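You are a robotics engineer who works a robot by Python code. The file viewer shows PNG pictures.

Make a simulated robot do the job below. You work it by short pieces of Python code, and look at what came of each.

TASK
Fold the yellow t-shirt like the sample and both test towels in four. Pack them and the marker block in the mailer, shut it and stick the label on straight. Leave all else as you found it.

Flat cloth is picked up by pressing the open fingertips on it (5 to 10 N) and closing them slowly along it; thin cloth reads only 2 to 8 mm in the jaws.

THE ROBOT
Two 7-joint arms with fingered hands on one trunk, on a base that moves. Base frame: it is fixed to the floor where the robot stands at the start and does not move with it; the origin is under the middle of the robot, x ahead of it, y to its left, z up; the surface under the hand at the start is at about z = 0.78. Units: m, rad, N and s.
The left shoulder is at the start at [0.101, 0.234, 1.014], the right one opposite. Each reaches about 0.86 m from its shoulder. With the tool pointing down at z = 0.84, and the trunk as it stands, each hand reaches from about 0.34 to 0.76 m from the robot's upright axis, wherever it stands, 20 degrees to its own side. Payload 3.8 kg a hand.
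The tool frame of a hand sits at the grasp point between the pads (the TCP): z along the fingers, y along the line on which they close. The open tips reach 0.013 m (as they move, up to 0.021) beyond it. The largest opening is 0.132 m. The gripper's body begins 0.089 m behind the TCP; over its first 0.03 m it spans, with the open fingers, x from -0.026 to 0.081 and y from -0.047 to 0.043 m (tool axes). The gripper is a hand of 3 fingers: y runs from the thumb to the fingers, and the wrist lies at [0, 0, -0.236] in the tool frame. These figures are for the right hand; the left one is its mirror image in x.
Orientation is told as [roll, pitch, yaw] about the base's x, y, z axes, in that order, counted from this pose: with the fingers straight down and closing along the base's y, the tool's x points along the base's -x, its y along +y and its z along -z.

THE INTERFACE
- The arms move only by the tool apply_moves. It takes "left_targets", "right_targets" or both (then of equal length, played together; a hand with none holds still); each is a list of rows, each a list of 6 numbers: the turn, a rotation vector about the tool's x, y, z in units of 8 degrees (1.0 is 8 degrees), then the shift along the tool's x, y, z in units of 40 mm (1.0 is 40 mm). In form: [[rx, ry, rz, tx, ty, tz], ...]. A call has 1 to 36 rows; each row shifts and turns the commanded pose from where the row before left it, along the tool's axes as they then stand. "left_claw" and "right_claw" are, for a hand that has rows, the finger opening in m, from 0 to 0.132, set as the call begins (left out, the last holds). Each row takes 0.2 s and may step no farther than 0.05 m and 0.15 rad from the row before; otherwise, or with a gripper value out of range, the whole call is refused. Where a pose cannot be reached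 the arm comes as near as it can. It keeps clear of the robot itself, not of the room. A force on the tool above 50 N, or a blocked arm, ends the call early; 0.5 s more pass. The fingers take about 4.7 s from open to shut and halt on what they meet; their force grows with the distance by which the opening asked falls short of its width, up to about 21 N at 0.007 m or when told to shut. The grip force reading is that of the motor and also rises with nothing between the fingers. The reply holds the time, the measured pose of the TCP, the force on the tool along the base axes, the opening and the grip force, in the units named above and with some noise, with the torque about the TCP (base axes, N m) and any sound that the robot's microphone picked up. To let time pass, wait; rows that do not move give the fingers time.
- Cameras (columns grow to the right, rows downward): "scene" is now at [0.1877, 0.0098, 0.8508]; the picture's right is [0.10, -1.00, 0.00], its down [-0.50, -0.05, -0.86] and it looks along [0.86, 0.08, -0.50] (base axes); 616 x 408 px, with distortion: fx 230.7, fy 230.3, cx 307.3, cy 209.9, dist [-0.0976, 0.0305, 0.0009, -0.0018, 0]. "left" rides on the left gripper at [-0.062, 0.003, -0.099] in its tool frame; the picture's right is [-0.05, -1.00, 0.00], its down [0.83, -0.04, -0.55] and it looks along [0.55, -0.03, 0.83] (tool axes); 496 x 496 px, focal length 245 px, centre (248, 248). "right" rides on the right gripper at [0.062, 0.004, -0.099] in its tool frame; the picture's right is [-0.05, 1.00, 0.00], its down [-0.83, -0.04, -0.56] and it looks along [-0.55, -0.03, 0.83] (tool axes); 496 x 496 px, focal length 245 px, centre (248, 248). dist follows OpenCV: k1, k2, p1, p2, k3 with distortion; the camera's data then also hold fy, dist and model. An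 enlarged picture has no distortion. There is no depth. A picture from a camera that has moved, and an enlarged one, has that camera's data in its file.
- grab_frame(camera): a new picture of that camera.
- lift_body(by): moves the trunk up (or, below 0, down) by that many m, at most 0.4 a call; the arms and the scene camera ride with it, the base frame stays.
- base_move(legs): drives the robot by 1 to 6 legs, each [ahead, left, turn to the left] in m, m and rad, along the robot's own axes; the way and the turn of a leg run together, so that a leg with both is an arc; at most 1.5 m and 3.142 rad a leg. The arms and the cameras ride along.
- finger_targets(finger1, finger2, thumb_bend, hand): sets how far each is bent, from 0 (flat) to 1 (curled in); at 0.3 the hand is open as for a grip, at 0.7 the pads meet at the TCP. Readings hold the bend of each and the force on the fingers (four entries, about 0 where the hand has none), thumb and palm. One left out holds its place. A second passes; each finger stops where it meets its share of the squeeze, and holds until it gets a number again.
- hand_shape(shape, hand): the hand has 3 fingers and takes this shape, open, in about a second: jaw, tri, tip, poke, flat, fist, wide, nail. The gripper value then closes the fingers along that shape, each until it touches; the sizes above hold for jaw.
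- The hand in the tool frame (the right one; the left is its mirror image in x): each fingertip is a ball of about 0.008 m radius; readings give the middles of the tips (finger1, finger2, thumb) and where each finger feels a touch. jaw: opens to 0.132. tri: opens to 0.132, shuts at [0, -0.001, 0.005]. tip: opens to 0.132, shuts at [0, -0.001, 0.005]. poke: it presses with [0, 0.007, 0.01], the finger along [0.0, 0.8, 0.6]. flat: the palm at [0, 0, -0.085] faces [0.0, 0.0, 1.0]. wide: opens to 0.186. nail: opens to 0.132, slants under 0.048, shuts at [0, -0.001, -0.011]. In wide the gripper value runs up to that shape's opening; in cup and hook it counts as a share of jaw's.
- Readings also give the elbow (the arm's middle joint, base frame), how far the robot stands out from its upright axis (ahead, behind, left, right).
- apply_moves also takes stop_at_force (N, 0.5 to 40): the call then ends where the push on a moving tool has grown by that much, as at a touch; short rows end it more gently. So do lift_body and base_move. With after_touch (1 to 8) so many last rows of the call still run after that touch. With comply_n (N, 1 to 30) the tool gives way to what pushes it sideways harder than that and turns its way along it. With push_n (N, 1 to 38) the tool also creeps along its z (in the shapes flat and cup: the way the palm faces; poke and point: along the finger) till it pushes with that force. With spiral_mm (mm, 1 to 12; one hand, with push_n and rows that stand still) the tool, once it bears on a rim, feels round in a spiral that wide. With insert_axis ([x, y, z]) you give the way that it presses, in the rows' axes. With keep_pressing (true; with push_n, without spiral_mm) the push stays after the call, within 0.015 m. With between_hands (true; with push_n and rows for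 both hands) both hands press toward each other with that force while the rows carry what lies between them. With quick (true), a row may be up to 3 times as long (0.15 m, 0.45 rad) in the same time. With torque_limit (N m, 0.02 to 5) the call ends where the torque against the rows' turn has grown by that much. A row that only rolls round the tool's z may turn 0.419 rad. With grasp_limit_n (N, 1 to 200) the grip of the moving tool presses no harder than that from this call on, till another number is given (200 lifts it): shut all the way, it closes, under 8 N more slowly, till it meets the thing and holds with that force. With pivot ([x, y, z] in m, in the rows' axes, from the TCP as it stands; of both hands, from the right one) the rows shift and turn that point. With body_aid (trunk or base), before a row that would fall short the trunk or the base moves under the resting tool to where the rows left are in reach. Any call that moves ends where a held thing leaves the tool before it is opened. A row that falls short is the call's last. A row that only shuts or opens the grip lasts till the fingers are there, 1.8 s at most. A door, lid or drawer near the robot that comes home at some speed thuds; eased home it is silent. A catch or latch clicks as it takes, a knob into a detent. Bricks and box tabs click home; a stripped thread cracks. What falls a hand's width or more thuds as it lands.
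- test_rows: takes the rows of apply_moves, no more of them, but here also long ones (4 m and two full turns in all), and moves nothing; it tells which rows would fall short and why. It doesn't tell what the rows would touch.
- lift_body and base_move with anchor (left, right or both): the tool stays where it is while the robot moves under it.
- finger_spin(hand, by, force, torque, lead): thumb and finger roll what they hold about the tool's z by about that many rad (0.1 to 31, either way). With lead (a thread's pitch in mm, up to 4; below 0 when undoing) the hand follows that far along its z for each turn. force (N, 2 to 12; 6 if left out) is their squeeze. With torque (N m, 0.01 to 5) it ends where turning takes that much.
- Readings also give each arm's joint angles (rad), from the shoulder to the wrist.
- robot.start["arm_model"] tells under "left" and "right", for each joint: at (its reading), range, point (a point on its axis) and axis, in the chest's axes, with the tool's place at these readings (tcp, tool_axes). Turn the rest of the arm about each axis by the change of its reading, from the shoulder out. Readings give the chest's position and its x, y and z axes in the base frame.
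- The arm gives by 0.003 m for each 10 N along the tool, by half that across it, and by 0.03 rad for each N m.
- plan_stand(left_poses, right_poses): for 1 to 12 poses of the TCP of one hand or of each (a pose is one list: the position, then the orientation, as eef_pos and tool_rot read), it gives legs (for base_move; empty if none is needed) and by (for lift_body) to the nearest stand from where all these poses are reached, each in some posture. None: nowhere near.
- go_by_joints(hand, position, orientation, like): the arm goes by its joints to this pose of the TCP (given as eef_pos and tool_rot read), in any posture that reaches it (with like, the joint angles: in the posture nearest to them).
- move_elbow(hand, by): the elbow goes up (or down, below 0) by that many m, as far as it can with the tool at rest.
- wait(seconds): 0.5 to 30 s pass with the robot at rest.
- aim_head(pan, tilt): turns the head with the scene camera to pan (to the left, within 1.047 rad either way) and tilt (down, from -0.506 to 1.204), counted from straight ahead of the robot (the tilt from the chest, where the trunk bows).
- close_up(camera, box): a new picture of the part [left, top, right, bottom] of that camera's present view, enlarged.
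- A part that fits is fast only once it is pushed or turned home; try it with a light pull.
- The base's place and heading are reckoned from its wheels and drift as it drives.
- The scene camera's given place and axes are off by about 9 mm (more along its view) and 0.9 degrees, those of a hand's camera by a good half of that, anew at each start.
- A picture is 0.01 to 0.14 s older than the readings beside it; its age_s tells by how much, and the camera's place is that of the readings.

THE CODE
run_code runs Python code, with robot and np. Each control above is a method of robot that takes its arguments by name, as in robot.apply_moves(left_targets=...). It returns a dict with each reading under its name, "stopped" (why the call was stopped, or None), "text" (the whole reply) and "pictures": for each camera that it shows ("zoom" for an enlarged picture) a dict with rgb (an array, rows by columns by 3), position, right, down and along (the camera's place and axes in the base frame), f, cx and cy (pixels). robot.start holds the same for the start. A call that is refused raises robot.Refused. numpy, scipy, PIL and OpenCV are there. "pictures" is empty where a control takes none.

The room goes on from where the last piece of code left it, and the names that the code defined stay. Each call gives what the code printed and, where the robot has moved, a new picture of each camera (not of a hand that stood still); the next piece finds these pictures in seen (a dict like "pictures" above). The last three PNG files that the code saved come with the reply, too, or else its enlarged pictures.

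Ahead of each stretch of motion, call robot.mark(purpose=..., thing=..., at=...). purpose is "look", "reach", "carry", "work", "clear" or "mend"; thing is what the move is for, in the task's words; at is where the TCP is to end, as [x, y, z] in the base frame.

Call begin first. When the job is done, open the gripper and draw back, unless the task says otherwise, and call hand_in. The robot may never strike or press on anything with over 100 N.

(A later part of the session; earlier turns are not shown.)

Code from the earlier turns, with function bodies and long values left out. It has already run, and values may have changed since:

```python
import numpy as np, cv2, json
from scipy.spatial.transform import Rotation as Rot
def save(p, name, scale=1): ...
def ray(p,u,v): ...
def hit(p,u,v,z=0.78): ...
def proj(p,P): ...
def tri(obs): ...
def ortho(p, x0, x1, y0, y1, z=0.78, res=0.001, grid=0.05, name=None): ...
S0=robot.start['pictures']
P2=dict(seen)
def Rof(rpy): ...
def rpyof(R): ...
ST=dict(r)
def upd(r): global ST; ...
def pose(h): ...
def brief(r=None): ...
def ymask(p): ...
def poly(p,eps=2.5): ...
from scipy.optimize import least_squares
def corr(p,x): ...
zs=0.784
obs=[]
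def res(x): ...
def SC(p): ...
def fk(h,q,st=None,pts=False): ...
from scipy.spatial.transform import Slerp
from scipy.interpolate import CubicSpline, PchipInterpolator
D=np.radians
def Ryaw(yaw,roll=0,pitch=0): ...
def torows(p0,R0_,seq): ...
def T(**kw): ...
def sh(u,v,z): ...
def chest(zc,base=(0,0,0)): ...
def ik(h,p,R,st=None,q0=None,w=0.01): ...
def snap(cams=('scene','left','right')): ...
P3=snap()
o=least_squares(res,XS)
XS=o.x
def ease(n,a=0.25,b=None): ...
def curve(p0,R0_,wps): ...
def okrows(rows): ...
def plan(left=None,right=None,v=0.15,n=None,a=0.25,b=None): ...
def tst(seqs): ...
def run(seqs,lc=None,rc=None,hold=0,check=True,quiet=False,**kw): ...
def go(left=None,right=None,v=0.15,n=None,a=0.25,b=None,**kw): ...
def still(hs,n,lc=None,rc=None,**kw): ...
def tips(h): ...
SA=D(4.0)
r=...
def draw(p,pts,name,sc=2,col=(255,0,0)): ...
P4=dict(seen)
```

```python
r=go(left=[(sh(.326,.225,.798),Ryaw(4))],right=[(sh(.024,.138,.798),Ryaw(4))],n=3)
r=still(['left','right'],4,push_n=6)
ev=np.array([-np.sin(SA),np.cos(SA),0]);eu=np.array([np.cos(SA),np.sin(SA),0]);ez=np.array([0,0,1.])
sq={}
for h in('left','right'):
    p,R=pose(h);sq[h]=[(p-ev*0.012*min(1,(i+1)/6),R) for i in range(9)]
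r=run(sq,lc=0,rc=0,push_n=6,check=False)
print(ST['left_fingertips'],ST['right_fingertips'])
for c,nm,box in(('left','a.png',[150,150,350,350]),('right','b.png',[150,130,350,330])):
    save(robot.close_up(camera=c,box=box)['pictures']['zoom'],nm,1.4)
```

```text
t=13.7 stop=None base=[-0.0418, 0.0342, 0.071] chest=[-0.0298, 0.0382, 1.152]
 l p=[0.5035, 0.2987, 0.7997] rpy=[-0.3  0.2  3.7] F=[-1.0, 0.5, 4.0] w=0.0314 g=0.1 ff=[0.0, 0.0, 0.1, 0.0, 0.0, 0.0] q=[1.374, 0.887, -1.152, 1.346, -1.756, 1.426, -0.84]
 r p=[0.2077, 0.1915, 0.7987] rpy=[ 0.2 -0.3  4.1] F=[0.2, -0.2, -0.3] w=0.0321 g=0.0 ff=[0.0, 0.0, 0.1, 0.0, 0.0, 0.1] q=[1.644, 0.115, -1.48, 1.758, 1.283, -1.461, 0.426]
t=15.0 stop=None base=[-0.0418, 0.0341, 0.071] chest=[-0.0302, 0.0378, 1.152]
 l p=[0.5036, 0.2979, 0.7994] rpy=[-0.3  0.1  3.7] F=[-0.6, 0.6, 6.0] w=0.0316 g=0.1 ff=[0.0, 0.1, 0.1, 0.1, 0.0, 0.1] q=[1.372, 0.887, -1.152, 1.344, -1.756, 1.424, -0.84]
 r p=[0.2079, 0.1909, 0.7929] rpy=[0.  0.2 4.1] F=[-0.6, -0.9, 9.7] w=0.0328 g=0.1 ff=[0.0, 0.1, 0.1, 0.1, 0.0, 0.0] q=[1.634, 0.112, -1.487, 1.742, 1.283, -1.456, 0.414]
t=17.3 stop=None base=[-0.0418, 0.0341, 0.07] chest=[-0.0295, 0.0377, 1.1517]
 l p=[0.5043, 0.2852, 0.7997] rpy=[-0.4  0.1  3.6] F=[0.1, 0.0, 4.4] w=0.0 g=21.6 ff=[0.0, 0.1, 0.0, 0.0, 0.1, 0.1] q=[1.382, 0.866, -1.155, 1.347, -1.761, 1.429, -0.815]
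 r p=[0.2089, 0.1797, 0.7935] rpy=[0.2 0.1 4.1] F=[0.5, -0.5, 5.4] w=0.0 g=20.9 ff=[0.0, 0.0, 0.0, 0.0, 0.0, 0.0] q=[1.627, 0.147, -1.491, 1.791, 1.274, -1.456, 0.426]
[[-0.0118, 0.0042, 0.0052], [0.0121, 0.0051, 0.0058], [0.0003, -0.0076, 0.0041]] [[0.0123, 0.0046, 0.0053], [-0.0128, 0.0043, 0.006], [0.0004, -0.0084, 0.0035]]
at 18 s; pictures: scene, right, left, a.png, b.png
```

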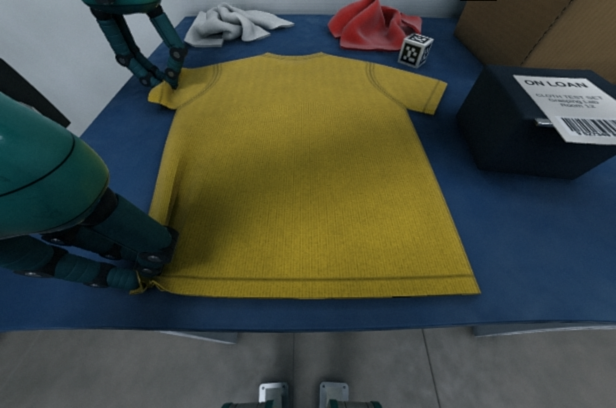

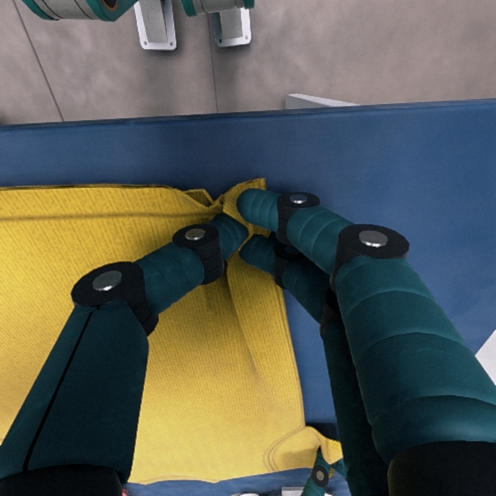

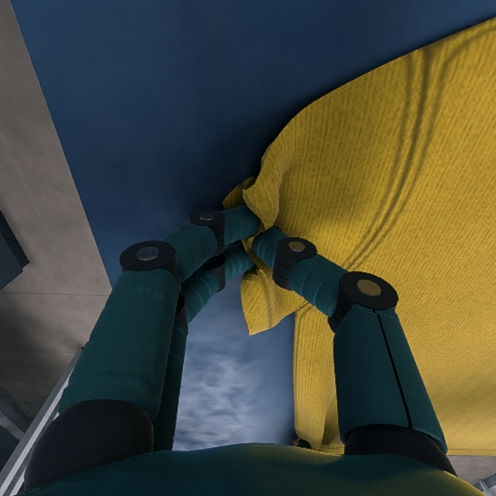

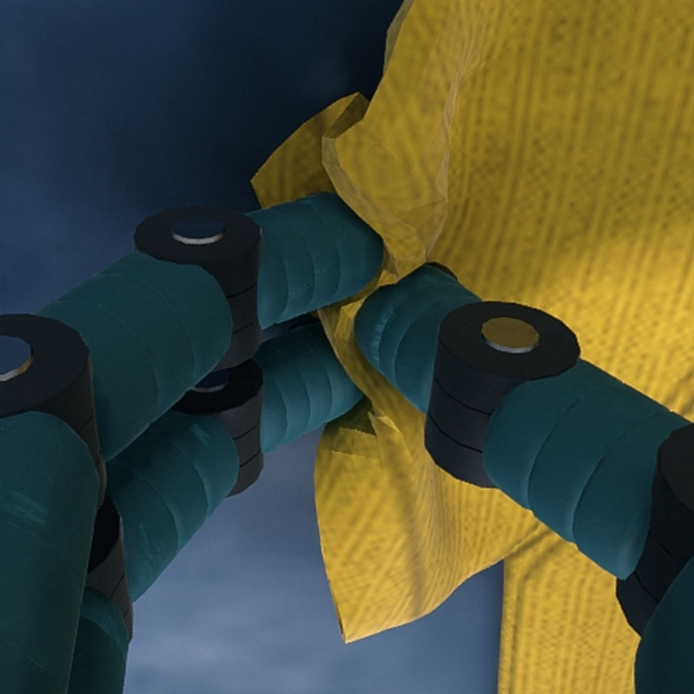

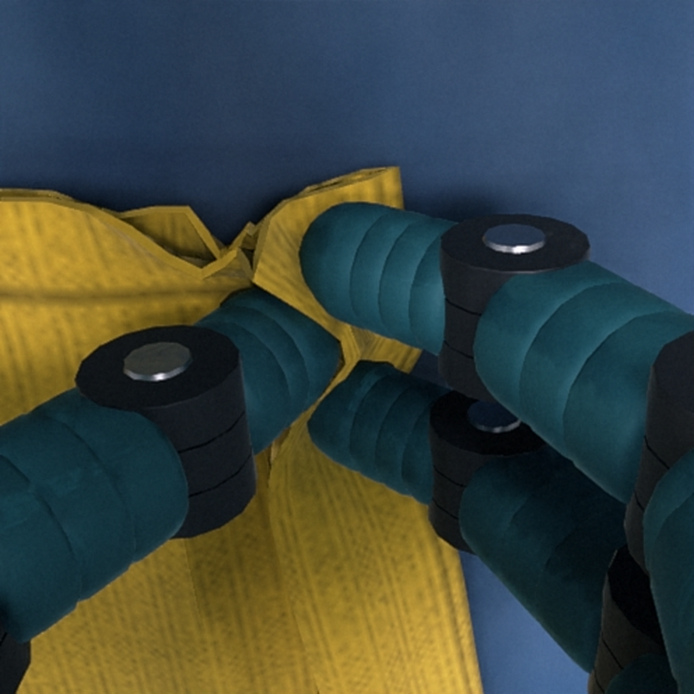

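```python
SO=np.array([0.1936,0.0575])
def arc(h,p0,p1,H,R0_,R1_,ts):
    out=[];sl=Slerp([0,1],Rot.from_matrix(np.array([R0_,R1_])))
    for t in ts:
        f=(1-np.cos(np.pi*t))/2
        f=0.6*f+0.4*t
        out.append((p0+(p1-p0)*f+ez*H*np.sin(np.pi*t),sl(float(np.clip(t,0,1))).as_matrix()))
    return out
pl,Rl=pose('left');pr,Rr=pose('right')
ts=ease(22,.2)
for roll in(30,20,10,0):
    A={'left':arc('left',pl,sh(.326,-.031,.808),0.088,Rl,Ryaw(4,roll),ts),'right':arc('right',pr,sh(.024,.052,.805),0.024,Rr,Ryaw(4,30),ts)}
    print(roll,tst(A))
```

```text
30 ['left hand would fall short: row 19, 20, 21 (row 19: the arm is stretched; short by 0.014 m and 0.017 rad; the last pose is in reach with the trunk moved by -0.05 m; with body_aid the robot looks for a place from which the rows are in reach)']
20 ['every row is in reach']
10 ['every row is in reach']
0 ['every row is in reach']
at 18 s; pictures: scene
```

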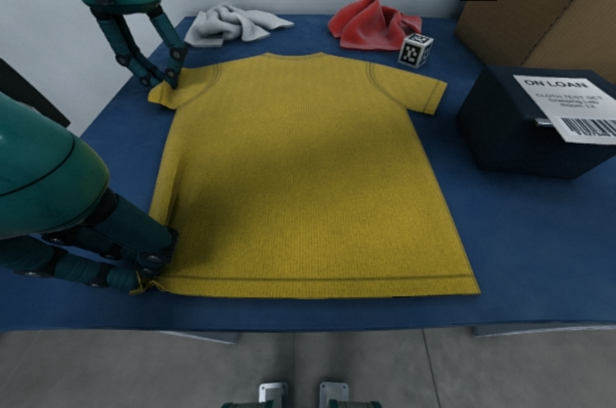

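```python
A={'left':arc('left',pl,sh(.326,-.031,.809),0.088,Rl,Ryaw(4,20,-8),ts),'right':arc('right',pr,sh(.024,.052,.805),0.024,Rr,Ryaw(4,30),ts)}
robot.mark(purpose='work',thing='yellow t-shirt, fold left side in',at=list(A['left'][-1][0]))
r=run({h:s[:11] for h,s in A.items()})
```

```text
t=20.2 stop=None base=[-0.0418, 0.0341, 0.071] chest=[-0.0293, 0.0382, 1.1517]
 l p=[0.5128, 0.1678, 0.8896] rpy=[ 9.9 -4.1  4.3] F=[-0.1, -0.4, 0.0] w=0.0 g=21.7 ff=[0.1, 0.1, 0.1, 0.1, 0.0, 0.1] q=[1.648, 0.613, -1.216, 1.333, -1.822, 1.676, -0.508]
 r p=[0.2116, 0.1446, 0.8225] rpy=[14.9  0.   3.8] F=[0.5, -0.1, -0.3] w=0.0 g=21.3 ff=[0.0, 0.0, 0.0, 0.0, 0.0, 0.0] q=[1.538, 0.426, -1.436, 2.135, 1.117, -1.314, 0.48]
at 20 s; pictures: scene, right, left
```

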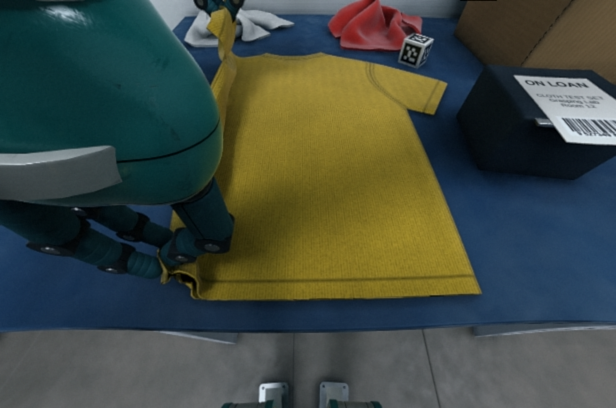

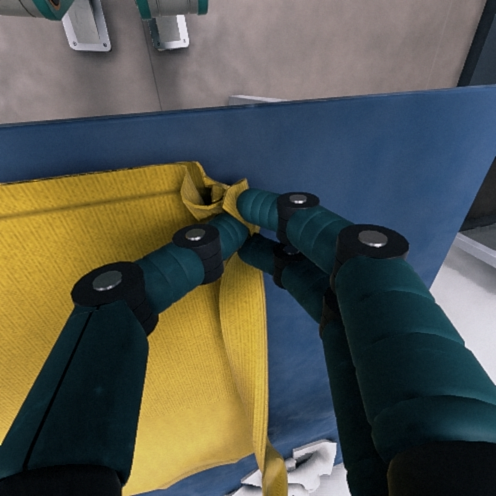

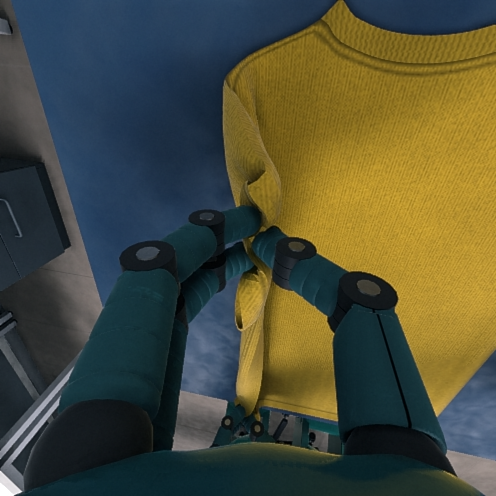

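```python
r=run({h:s[11:] for h,s in A.items()})
save(robot.close_up(camera='right',box=[130,130,370,370])['pictures']['zoom'],'a.png',1.4)
save(robot.close_up(camera='left',box=[80,80,400,400])['pictures']['zoom'],'b.png',1.4)
```

```text
t=26.9 stop=None base=[-0.0418, 0.0341, 0.071] chest=[-0.0294, 0.0381, 1.1518]
 l p=[0.5208, 0.0496, 0.8087] rpy=[20.1 -7.9  4.1] F=[-0.8, 0.4, 1.1] w=0.0 g=21.2 ff=[0.0, 0.0, 0.0, 0.0, 0.0, 0.0] q=[1.703, 0.063, -1.393, 0.724, -1.957, 1.599, -0.504]
 r p=[0.2137, 0.1117, 0.8041] rpy=[30.1 -0.2  4. ] F=[0.7, -0.3, 0.1] w=0.0 g=21.0 ff=[0.1, 0.1, 0.0, 0.0, 0.0, 0.0] q=[1.319, 0.689, -1.459, 2.302, 0.859, -1.047, 0.386]
at 27 s; pictures: scene, right, left, a.png, b.png
```

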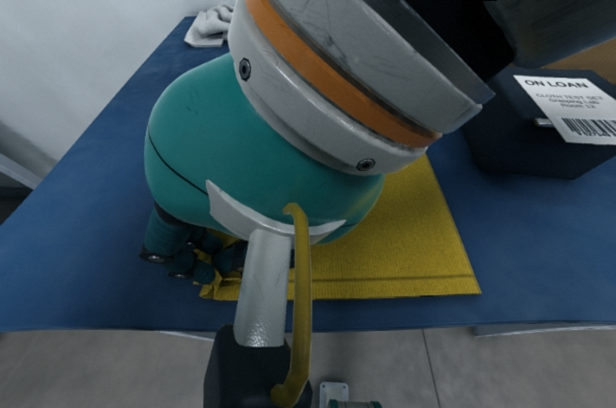

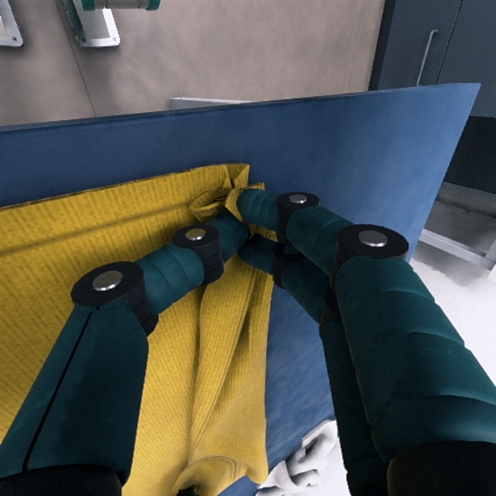

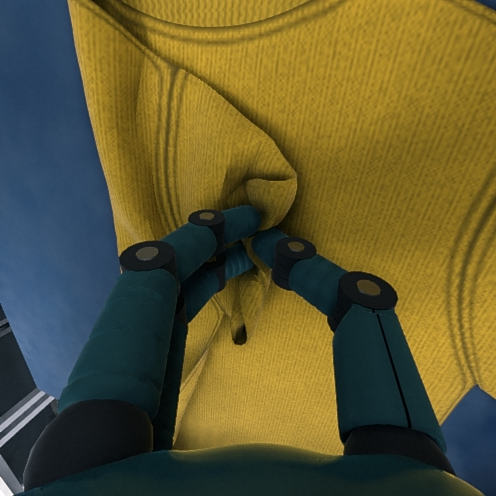

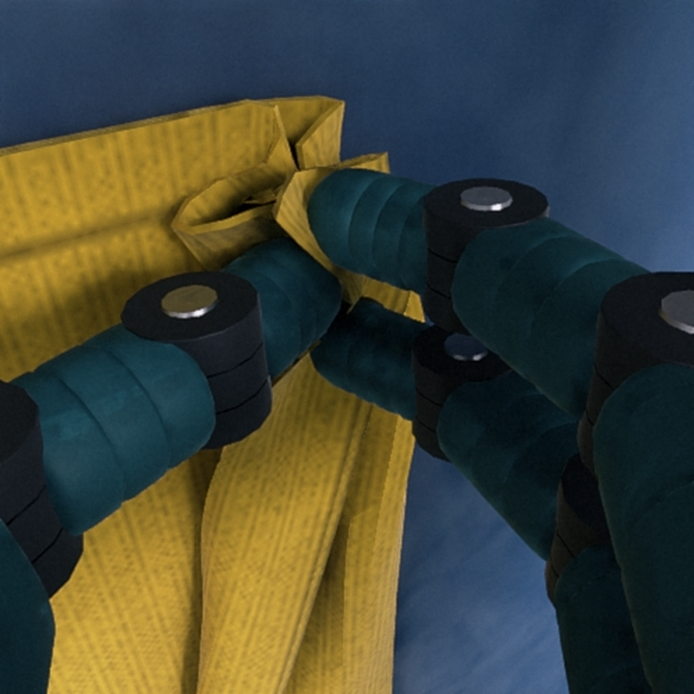

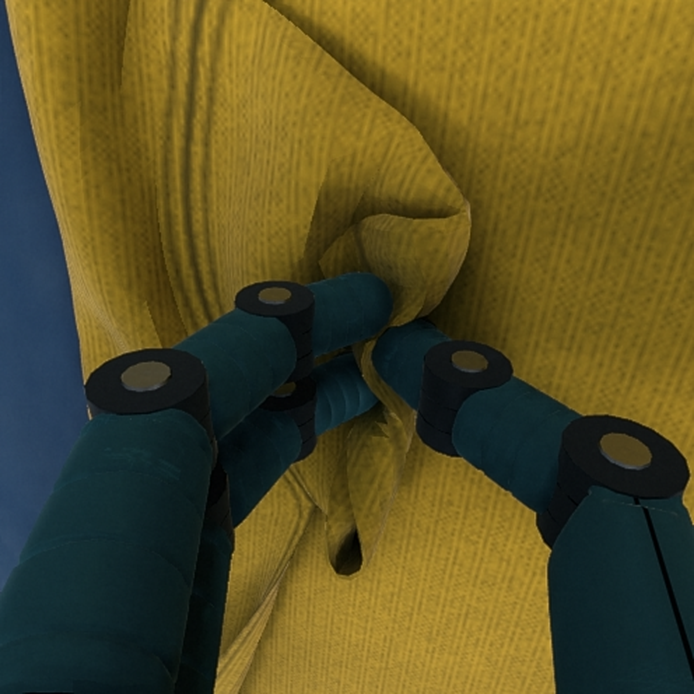

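```python
def uvof(P): 
    d=np.array(P)[:2]-SO;return np.array([d@eu[:2],d@ev[:2]])
print(uvof(hit(seen['right'],249,165,0.784)),uvof(hit(seen['left'],73,0,0.784)),uvof(hit(seen['left'],118,230,0.784)))
robot.mark(purpose='clear',thing='yellow t-shirt',at=list(sh(.326,-.043,.806)))
r=go(left=[(sh(.326,-.043,.807),Ryaw(4,12,-8))],right=[(sh(.024,.041,.802),Ryaw(4,15))],n=6,lc=0.024,rc=0.024)
save(robot.close_up(camera='right',box=[130,130,370,370])['pictures']['zoom'],'a.png',1.4)
save(robot.close_up(camera='left',box=[80,80,400,400])['pictures']['zoom'],'b.png',1.4)
```

```text
[-0.0049  0.068 ] [0.4231 0.084 ] [0.2981 0.0759]
t=28.7 stop=None base=[-0.0418, 0.0342, 0.071] chest=[-0.0296, 0.0383, 1.1522]
 l p=[0.5218, 0.0374, 0.8069] rpy=[12.  -8.   3.9] F=[-0.1, 0.1, 0.4] w=0.0239 g=0.2 ff=[0.0, 0.0, 0.0, 0.0, 0.0, 0.1] q=[1.669, 0.152, -1.344, 0.867, -1.939, 1.518, -0.473]
 r p=[0.2144, 0.1, 0.8018] rpy=[15.   0.1  4. ] F=[0.0, -0.3, -0.3] w=0.023 g=0.0 ff=[0.1, 0.1, 0.1, 0.0, 0.0, 0.0] q=[1.47, 0.557, -1.487, 2.227, 1.051, -1.271, 0.445]
at 29 s; pictures: scene, right, left, a.png, b.png
```

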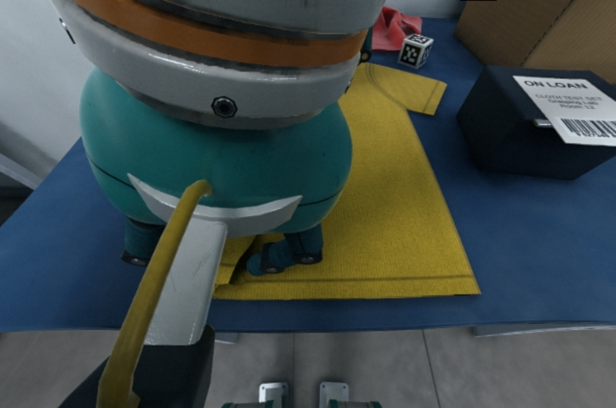

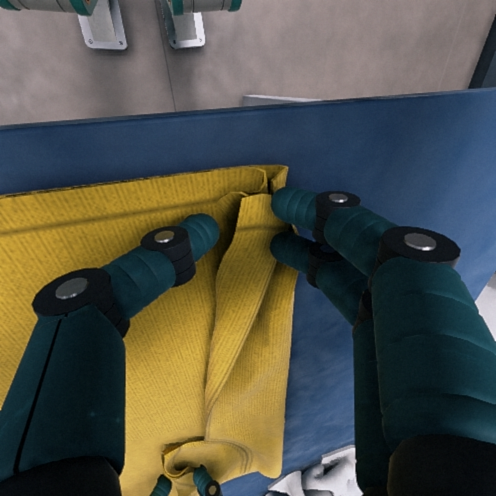

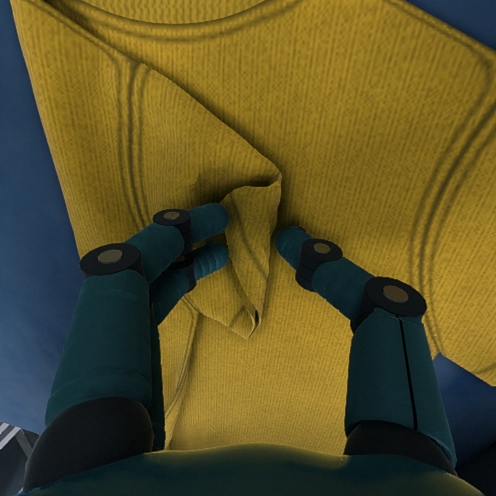

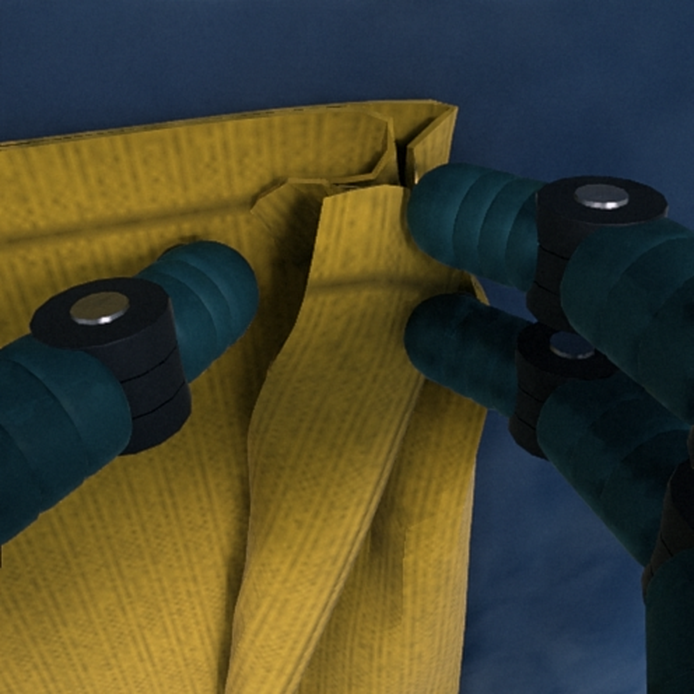

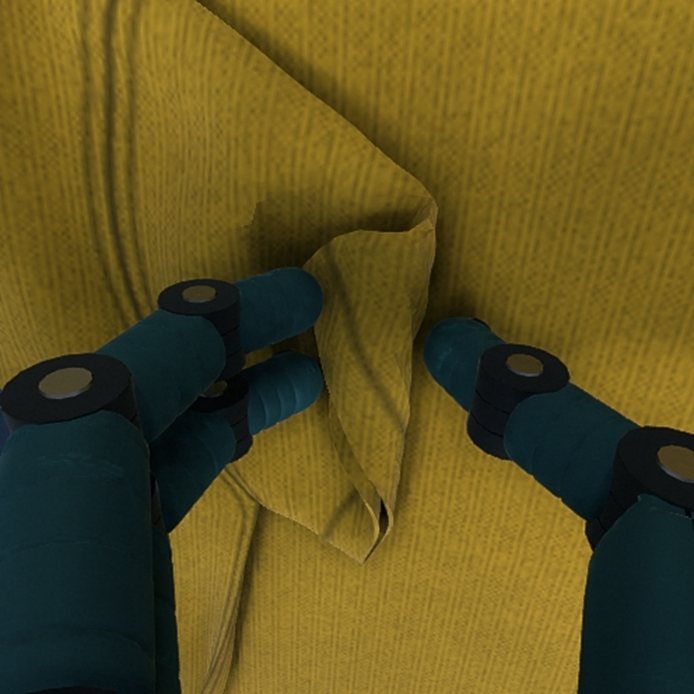

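```python
robot.mark(purpose='work',thing='yellow t-shirt, smooth the folded edge',at=list(sh(.326,-.10,.806)))
r=go(left=[(sh(.326,-.047,.8055),Ryaw(4,-7,-4)),(sh(.326,-.075,.8055),Ryaw(4,-7,-4)),(sh(.326,-.105,.806),Ryaw(4,-7,-4))],right=[(sh(.024,.040,.801),Ryaw(4,-7)),(sh(.021,.010,.8005),Ryaw(4,-7)),(sh(.018,-.02,.801),Ryaw(4,-7))],n=12)
save(robot.close_up(camera='right',box=[130,130,430,430])['pictures']['zoom'],'a.png',1.4)
save(robot.close_up(camera='left',box=[20,80,340,400])['pictures']['zoom'],'b.png',1.4)
```

```text
t=31.5 stop=None base=[-0.0418, 0.0342, 0.071] chest=[-0.0297, 0.0382, 1.1522]
 l p=[0.527, -0.0244, 0.8068] rpy=[-7.1 -3.9  4.3] F=[-0.3, 0.5, 0.7] w=0.0237 g=0.1 ff=[0.1, 0.0, 0.0, 0.0, 0.0, 0.1] q=[1.62, 0.155, -1.204, 0.826, -1.826, 1.326, -0.588]
 r p=[0.2124, 0.0385, 0.8016] rpy=[-6.7  0.2  4. ] F=[0.6, 0.1, 0.6] w=0.0237 g=0.1 ff=[0.1, 0.0, 0.0, 0.1, 0.1, 0.0] q=[1.585, 0.471, -1.546, 2.176, 1.279, -1.541, 0.492]
at 32 s; pictures: scene, right, left, a.png, b.png
```

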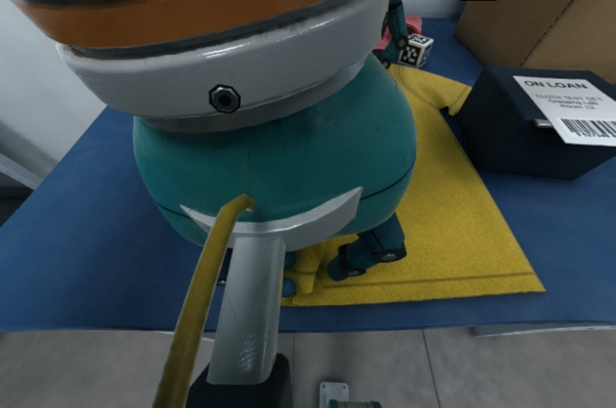

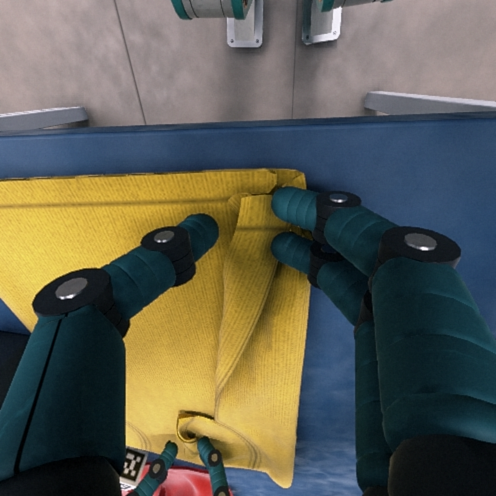

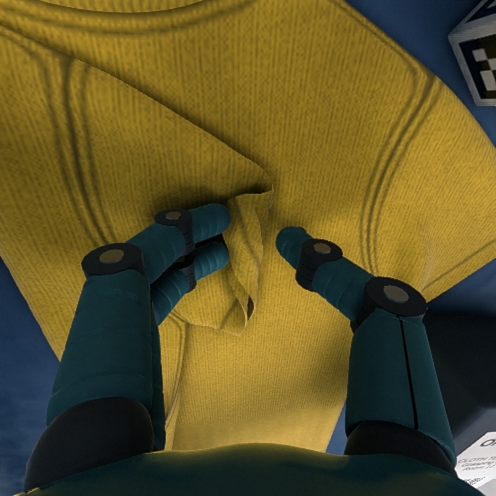

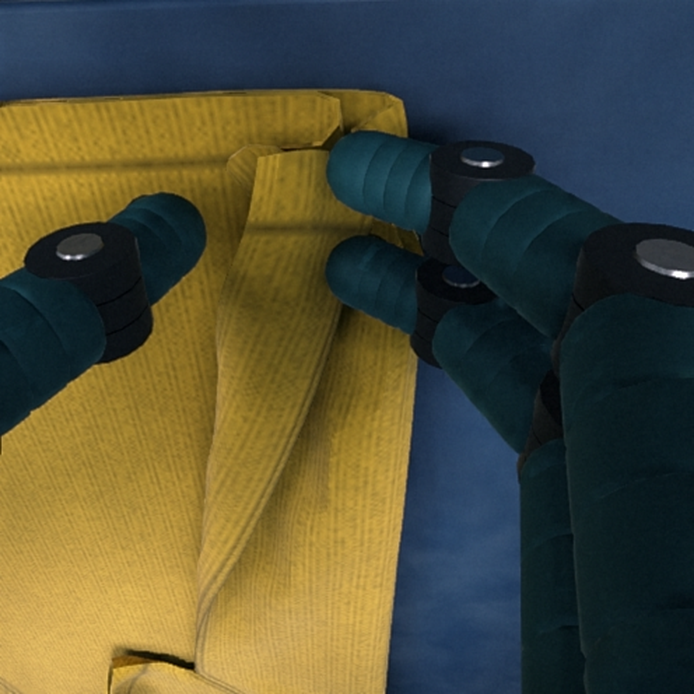

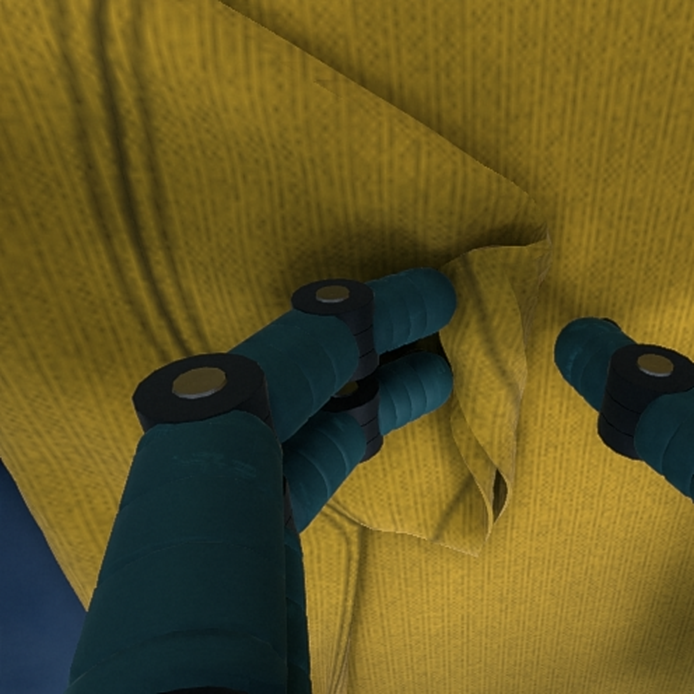

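```python
robot.mark(purpose='mend',thing='yellow t-shirt, slide it back',at=list(sh(.326,-.04,.806)))
r=go(left=[(sh(.326,-.040,.8055),Ryaw(4,-7,-4))],right=[(sh(.021,.045,.8005),Ryaw(4,-7))],n=8)
save(robot.close_up(camera='right',box=[130,130,430,430])['pictures']['zoom'],'a.png',1.4)
save(robot.close_up(camera='left',box=[20,80,340,400])['pictures']['zoom'],'b.png',1.4)
```

```text
t=33.8 stop=None base=[-0.0418, 0.0341, 0.071] chest=[-0.0294, 0.0383, 1.1518]
 l p=[0.5214, 0.0407, 0.8051] rpy=[-7.1 -4.   3.8] F=[-0.4, 0.4, 0.5] w=0.0241 g=0.0 ff=[0.0, 0.0, 0.0, 0.0, 0.0, 0.1] q=[1.534, 0.368, -1.18, 1.103, -1.854, 1.356, -0.555]
 r p=[0.2116, 0.1038, 0.7997] rpy=[-7.2 -0.1  3.9] F=[-0.1, -0.5, 0.1] w=0.0244 g=0.1 ff=[0.0, 0.0, 0.1, 0.0, 0.1, 0.0] q=[1.634, 0.278, -1.525, 1.963, 1.326, -1.548, 0.478]
at 34 s; pictures: scene, right, left, a.png, b.png
```

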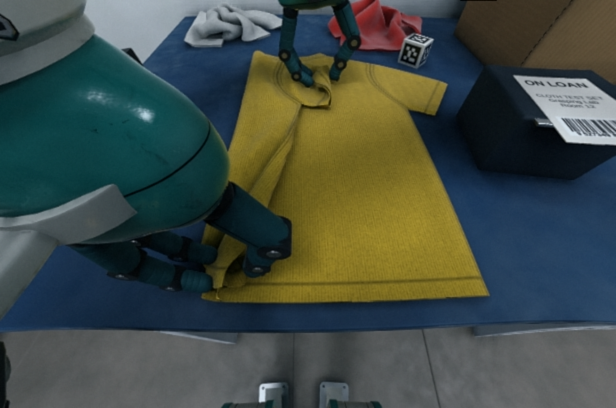

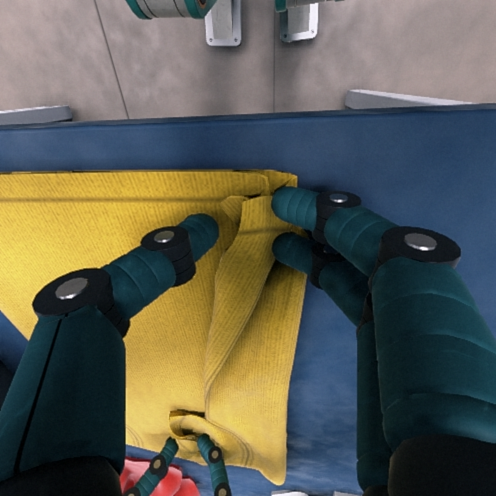

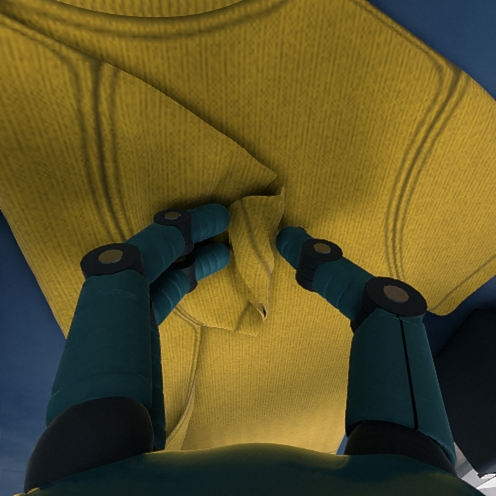

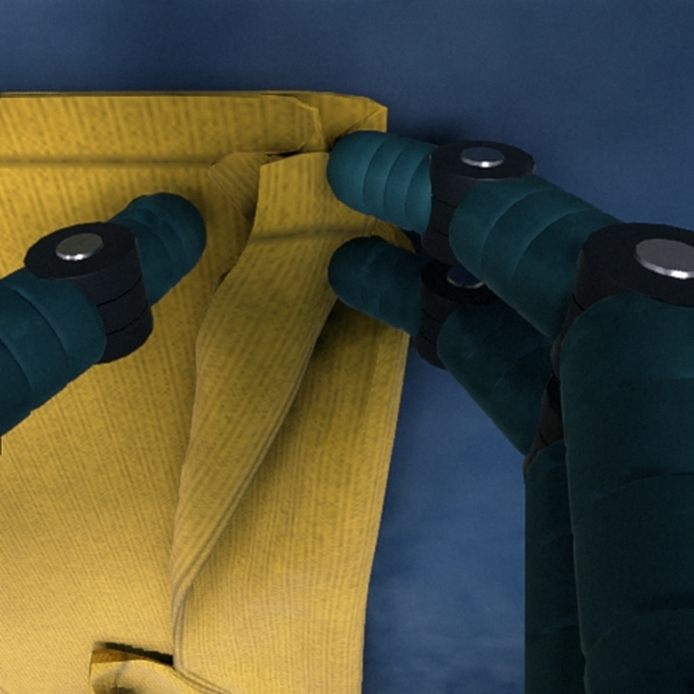

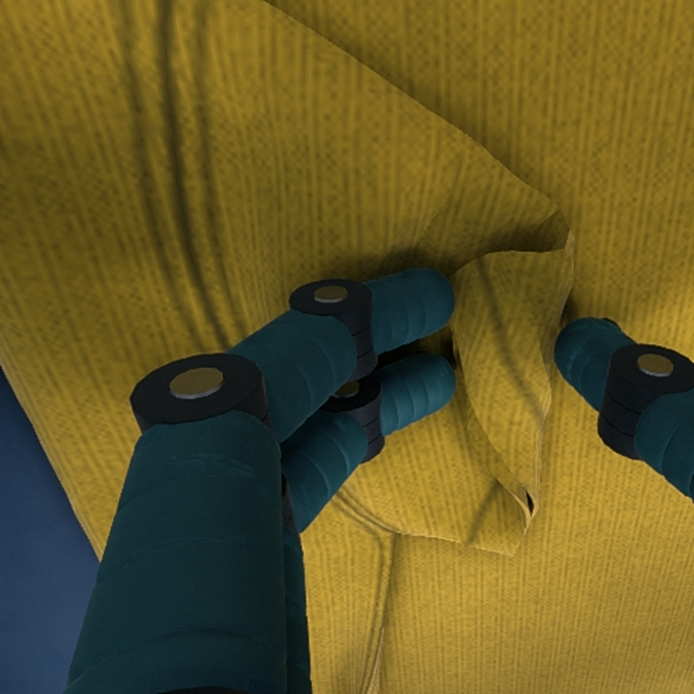

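```python
robot.mark(purpose='work',thing='yellow t-shirt, smooth the folded edge',at=list(sh(.326,-.065,.81)))
r=go(left=[(sh(.326,-.040,.809),None),(sh(.326,-.050,.8095),None),(sh(.326,-.065,.8095),None)],right=[(sh(.021,.045,.804),None),(sh(.021,.035,.8045),None),(sh(.021,.02,.8045),None)],n=7)
save(robot.close_up(camera='right',box=[130,130,430,430])['pictures']['zoom'],'a.png',1.4)
save(robot.close_up(camera='left',box=[20,80,340,400])['pictures']['zoom'],'b.png',1.4)
```

```text
t=35.7 stop=None base=[-0.0418, 0.0342, 0.071] chest=[-0.0293, 0.0384, 1.1518]
 l p=[0.5232, 0.0154, 0.8092] rpy=[-7.1 -4.   3.8] F=[-0.7, 0.2, -0.2] w=0.0237 g=0.1 ff=[0.1, 0.1, 0.0, 0.0, 0.1, 0.0] q=[1.567, 0.295, -1.183, 1.019, -1.85, 1.356, -0.559]
 r p=[0.2133, 0.0789, 0.8049] rpy=[-7.2 -0.1  3.9] F=[0.1, 0.0, -0.4] w=0.0234 g=0.1 ff=[0.0, 0.1, 0.0, 0.1, 0.0, 0.1] q=[1.625, 0.353, -1.527, 2.053, 1.321, -1.552, 0.49]
at 36 s; pictures: scene, right, left, a.png, b.png
```

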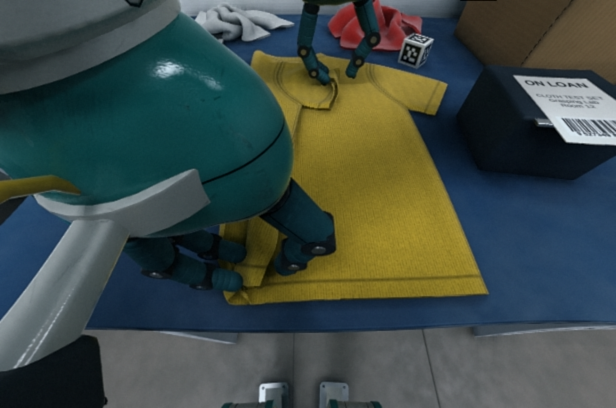

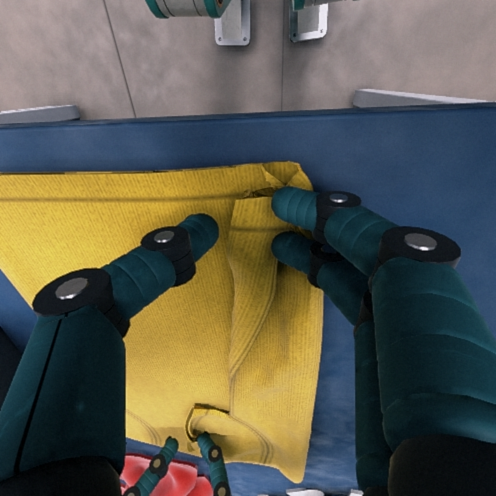

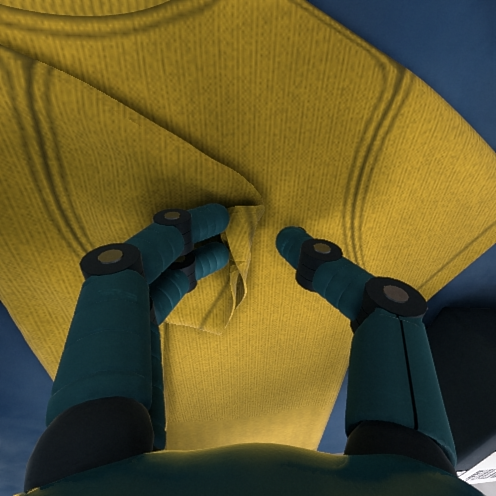

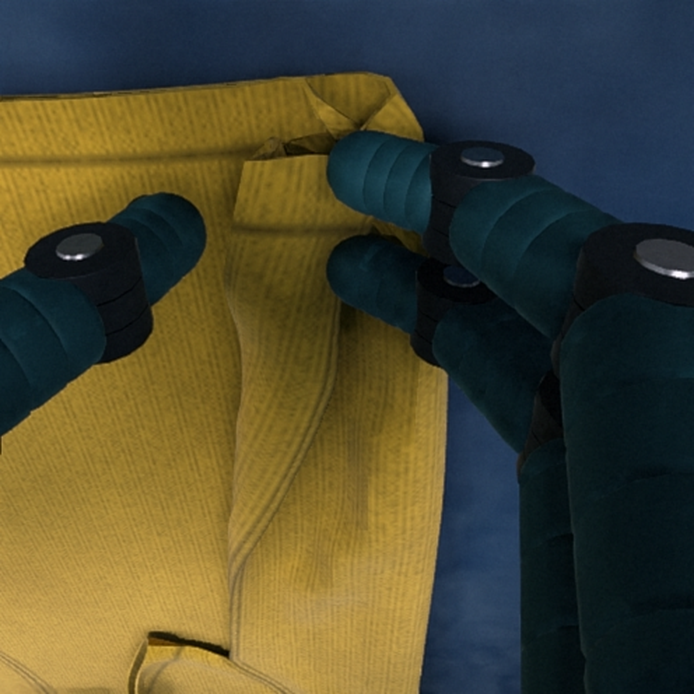

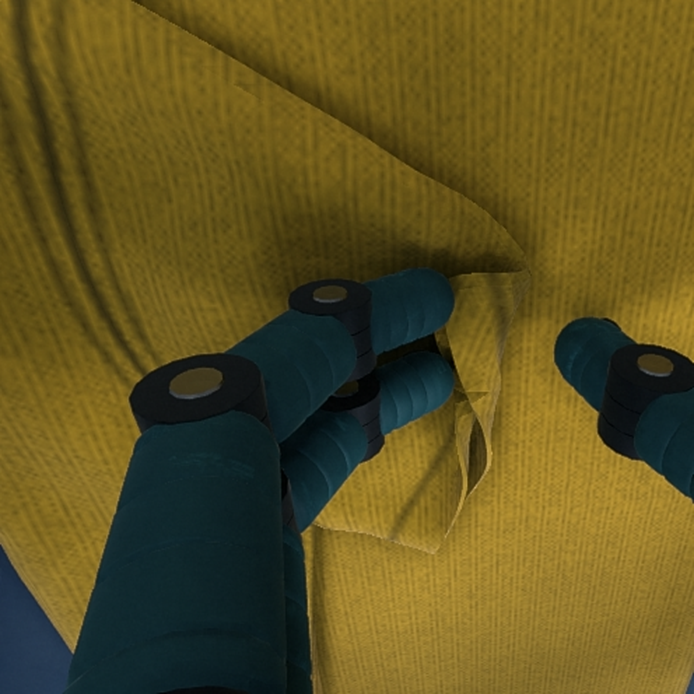

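```python
print([uvof(hit(seen['right'],u,v,0.784)) for u,v in[(298,162),(312,190),(323,290),(320,340),(303,483)]])
r=go(left=[(sh(.326,-.085,.809),None),(sh(.326,-.112,.808),None)],right=[(sh(.023,.015,.807),None),(sh(.023,0.0,.807),None),(sh(.023,-.025,.8065),None)],n=9)
save(robot.close_up(camera='right',box=[150,130,450,430])['pictures']['zoom'],'a.png',1.4)
save(robot.close_up(camera='left',box=[20,80,340,400])['pictures']['zoom'],'b.png',1.4)
```

```text
[array([-0.0096,  0.0431]), array([0.0041, 0.0508]), array([0.0706, 0.0637]), array([0.1217, 0.0673]), array([0.4781, 0.0801])]
t=37.8 stop=None base=[-0.0418, 0.0342, 0.071] chest=[-0.0293, 0.0384, 1.1518]
 l p=[0.5263, -0.0316, 0.8078] rpy=[-7.1 -4.   3.8] F=[-0.2, 0.2, 0.1] w=0.0237 g=0.0 ff=[0.0, 0.1, 0.0, 0.1, 0.0, 0.0] q=[1.625, 0.133, -1.187, 0.805, -1.841, 1.333, -0.597]
 r p=[0.2183, 0.0342, 0.8065] rpy=[-7.2  0.   3.9] F=[-0.1, 0.0, -0.3] w=0.0234 g=0.0 ff=[0.0, 0.0, 0.1, 0.1, 0.1, 0.0] q=[1.602, 0.489, -1.543, 2.182, 1.297, -1.543, 0.485]
at 38 s; pictures: scene, right, left, a.png, b.png
```

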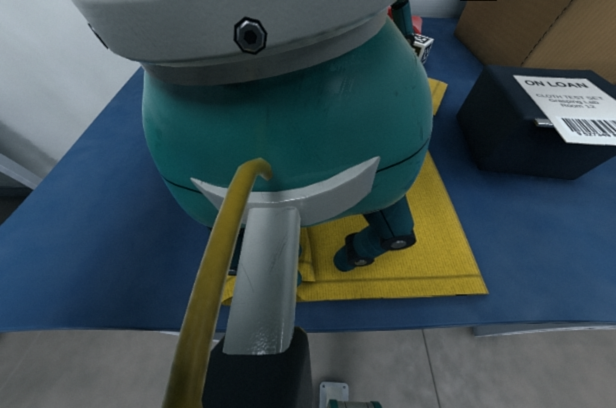

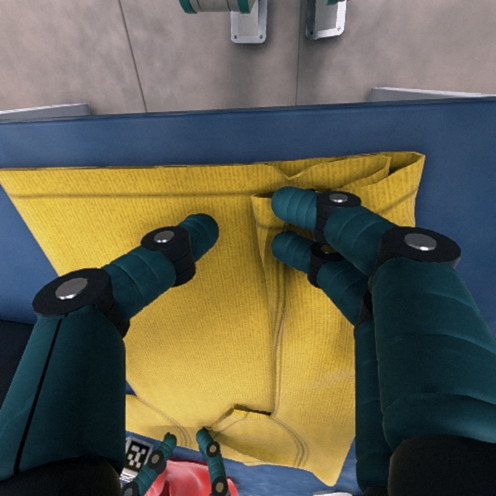

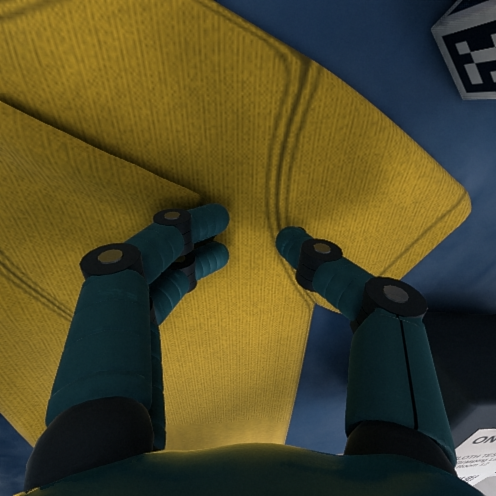

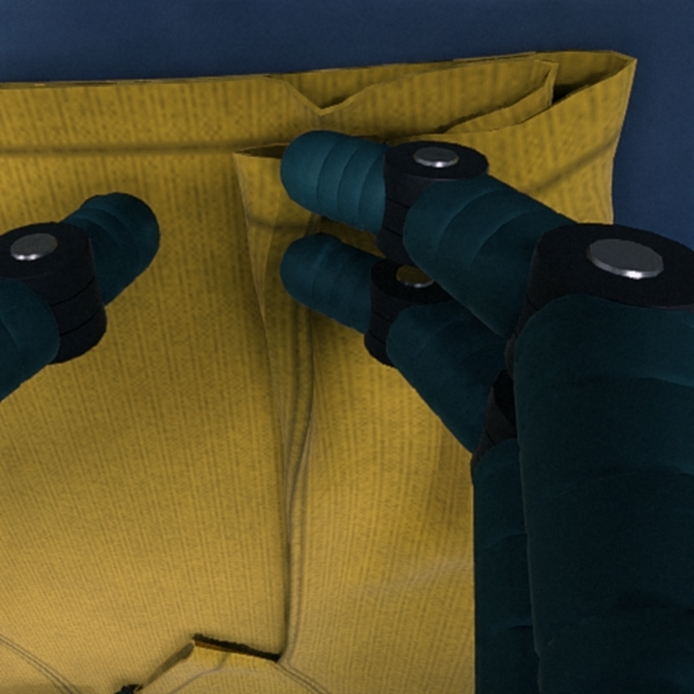

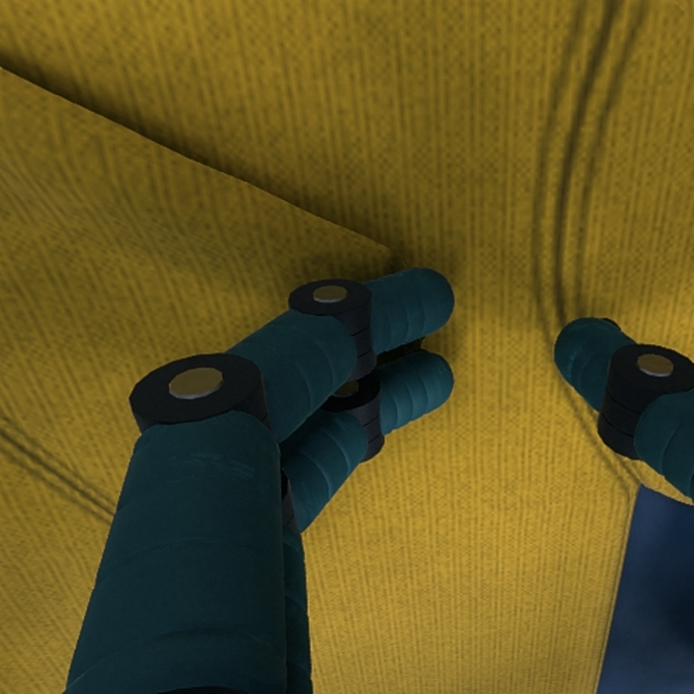

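```python
r=go(right=[(sh(.023,-.05,.805),None)],n=4,b=0)
robot.mark(purpose='reach',thing='yellow t-shirt, right sleeve and right hem corner',at=[0.40,-0.14,0.97])
r=go(left=[((0.52,-0.025,0.85),Ryaw(4,-4,-2)),((0.48,0.05,0.93),Ryaw(4)),((0.42,0.11,0.97),Ryaw(4))],right=[((0.225,-0.02,0.84),Ryaw(4,-4)),((0.28,-0.11,0.94),Ryaw(4)),((0.36,-0.15,0.97),Ryaw(4))],n=10,lc=0.03,rc=0.03)
P5=dict(seen)
P5=snap()
ortho(SC(P5['scene']),0.12,0.7,-0.25,0.25,z=0.783,res=0.0007,name='a.png');
ortho(P5['left'],0.12,0.7,-0.25,0.25,z=0.783,res=0.0007,name='b.png');
```

```text
t=39.0 stop=None base=[-0.0418, 0.0341, 0.071] chest=[-0.0294, 0.0383, 1.1518]
 l p=[0.5264, -0.0315, 0.8078] rpy=[-7.1 -4.   3.8] F=[-0.3, 0.2, 0.2] w=0.0237 g=0.0 ff=[0.0, 0.0, 0.0, 0.1, 0.0, 0.1] q=[1.625, 0.134, -1.187, 0.806, -1.841, 1.333, -0.597]
 r p=[0.2197, 0.009, 0.805] rpy=[-7.2  0.   3.9] F=[-0.2, 0.0, 0.0] w=0.0234 g=0.2 ff=[0.1, 0.0, 0.0, 0.0, 0.0, 0.0] q=[1.583, 0.567, -1.559, 2.246, 1.274, -1.534, 0.473]
t=41.6 stop=None base=[-0.0418, 0.0341, 0.071] chest=[-0.0296, 0.0383, 1.1523]
 l p=[0.4201, 0.1094, 0.971] rpy=[ 0.  -0.2  4.1] F=[-0.2, 0.4, -0.1] w=0.0293 g=0.0 ff=[0.0, 0.0, 0.1, 0.0, 0.0, 0.0] q=[1.703, 0.709, -1.089, 1.695, -1.576, 1.728, -0.227]
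 r p=[0.3601, -0.15, 0.9705] rpy=[-0.1 -0.3  3.9] F=[-0.2, 0.0, -0.4] w=0.029 g=0.0 ff=[0.1, 0.0, 0.0, 0.0, 0.0, 0.1] q=[1.7, 1.368, -1.246, 2.203, 1.738, -1.504, -0.349]
at 42 s; pictures: scene, right, left, a.png, b.png
```

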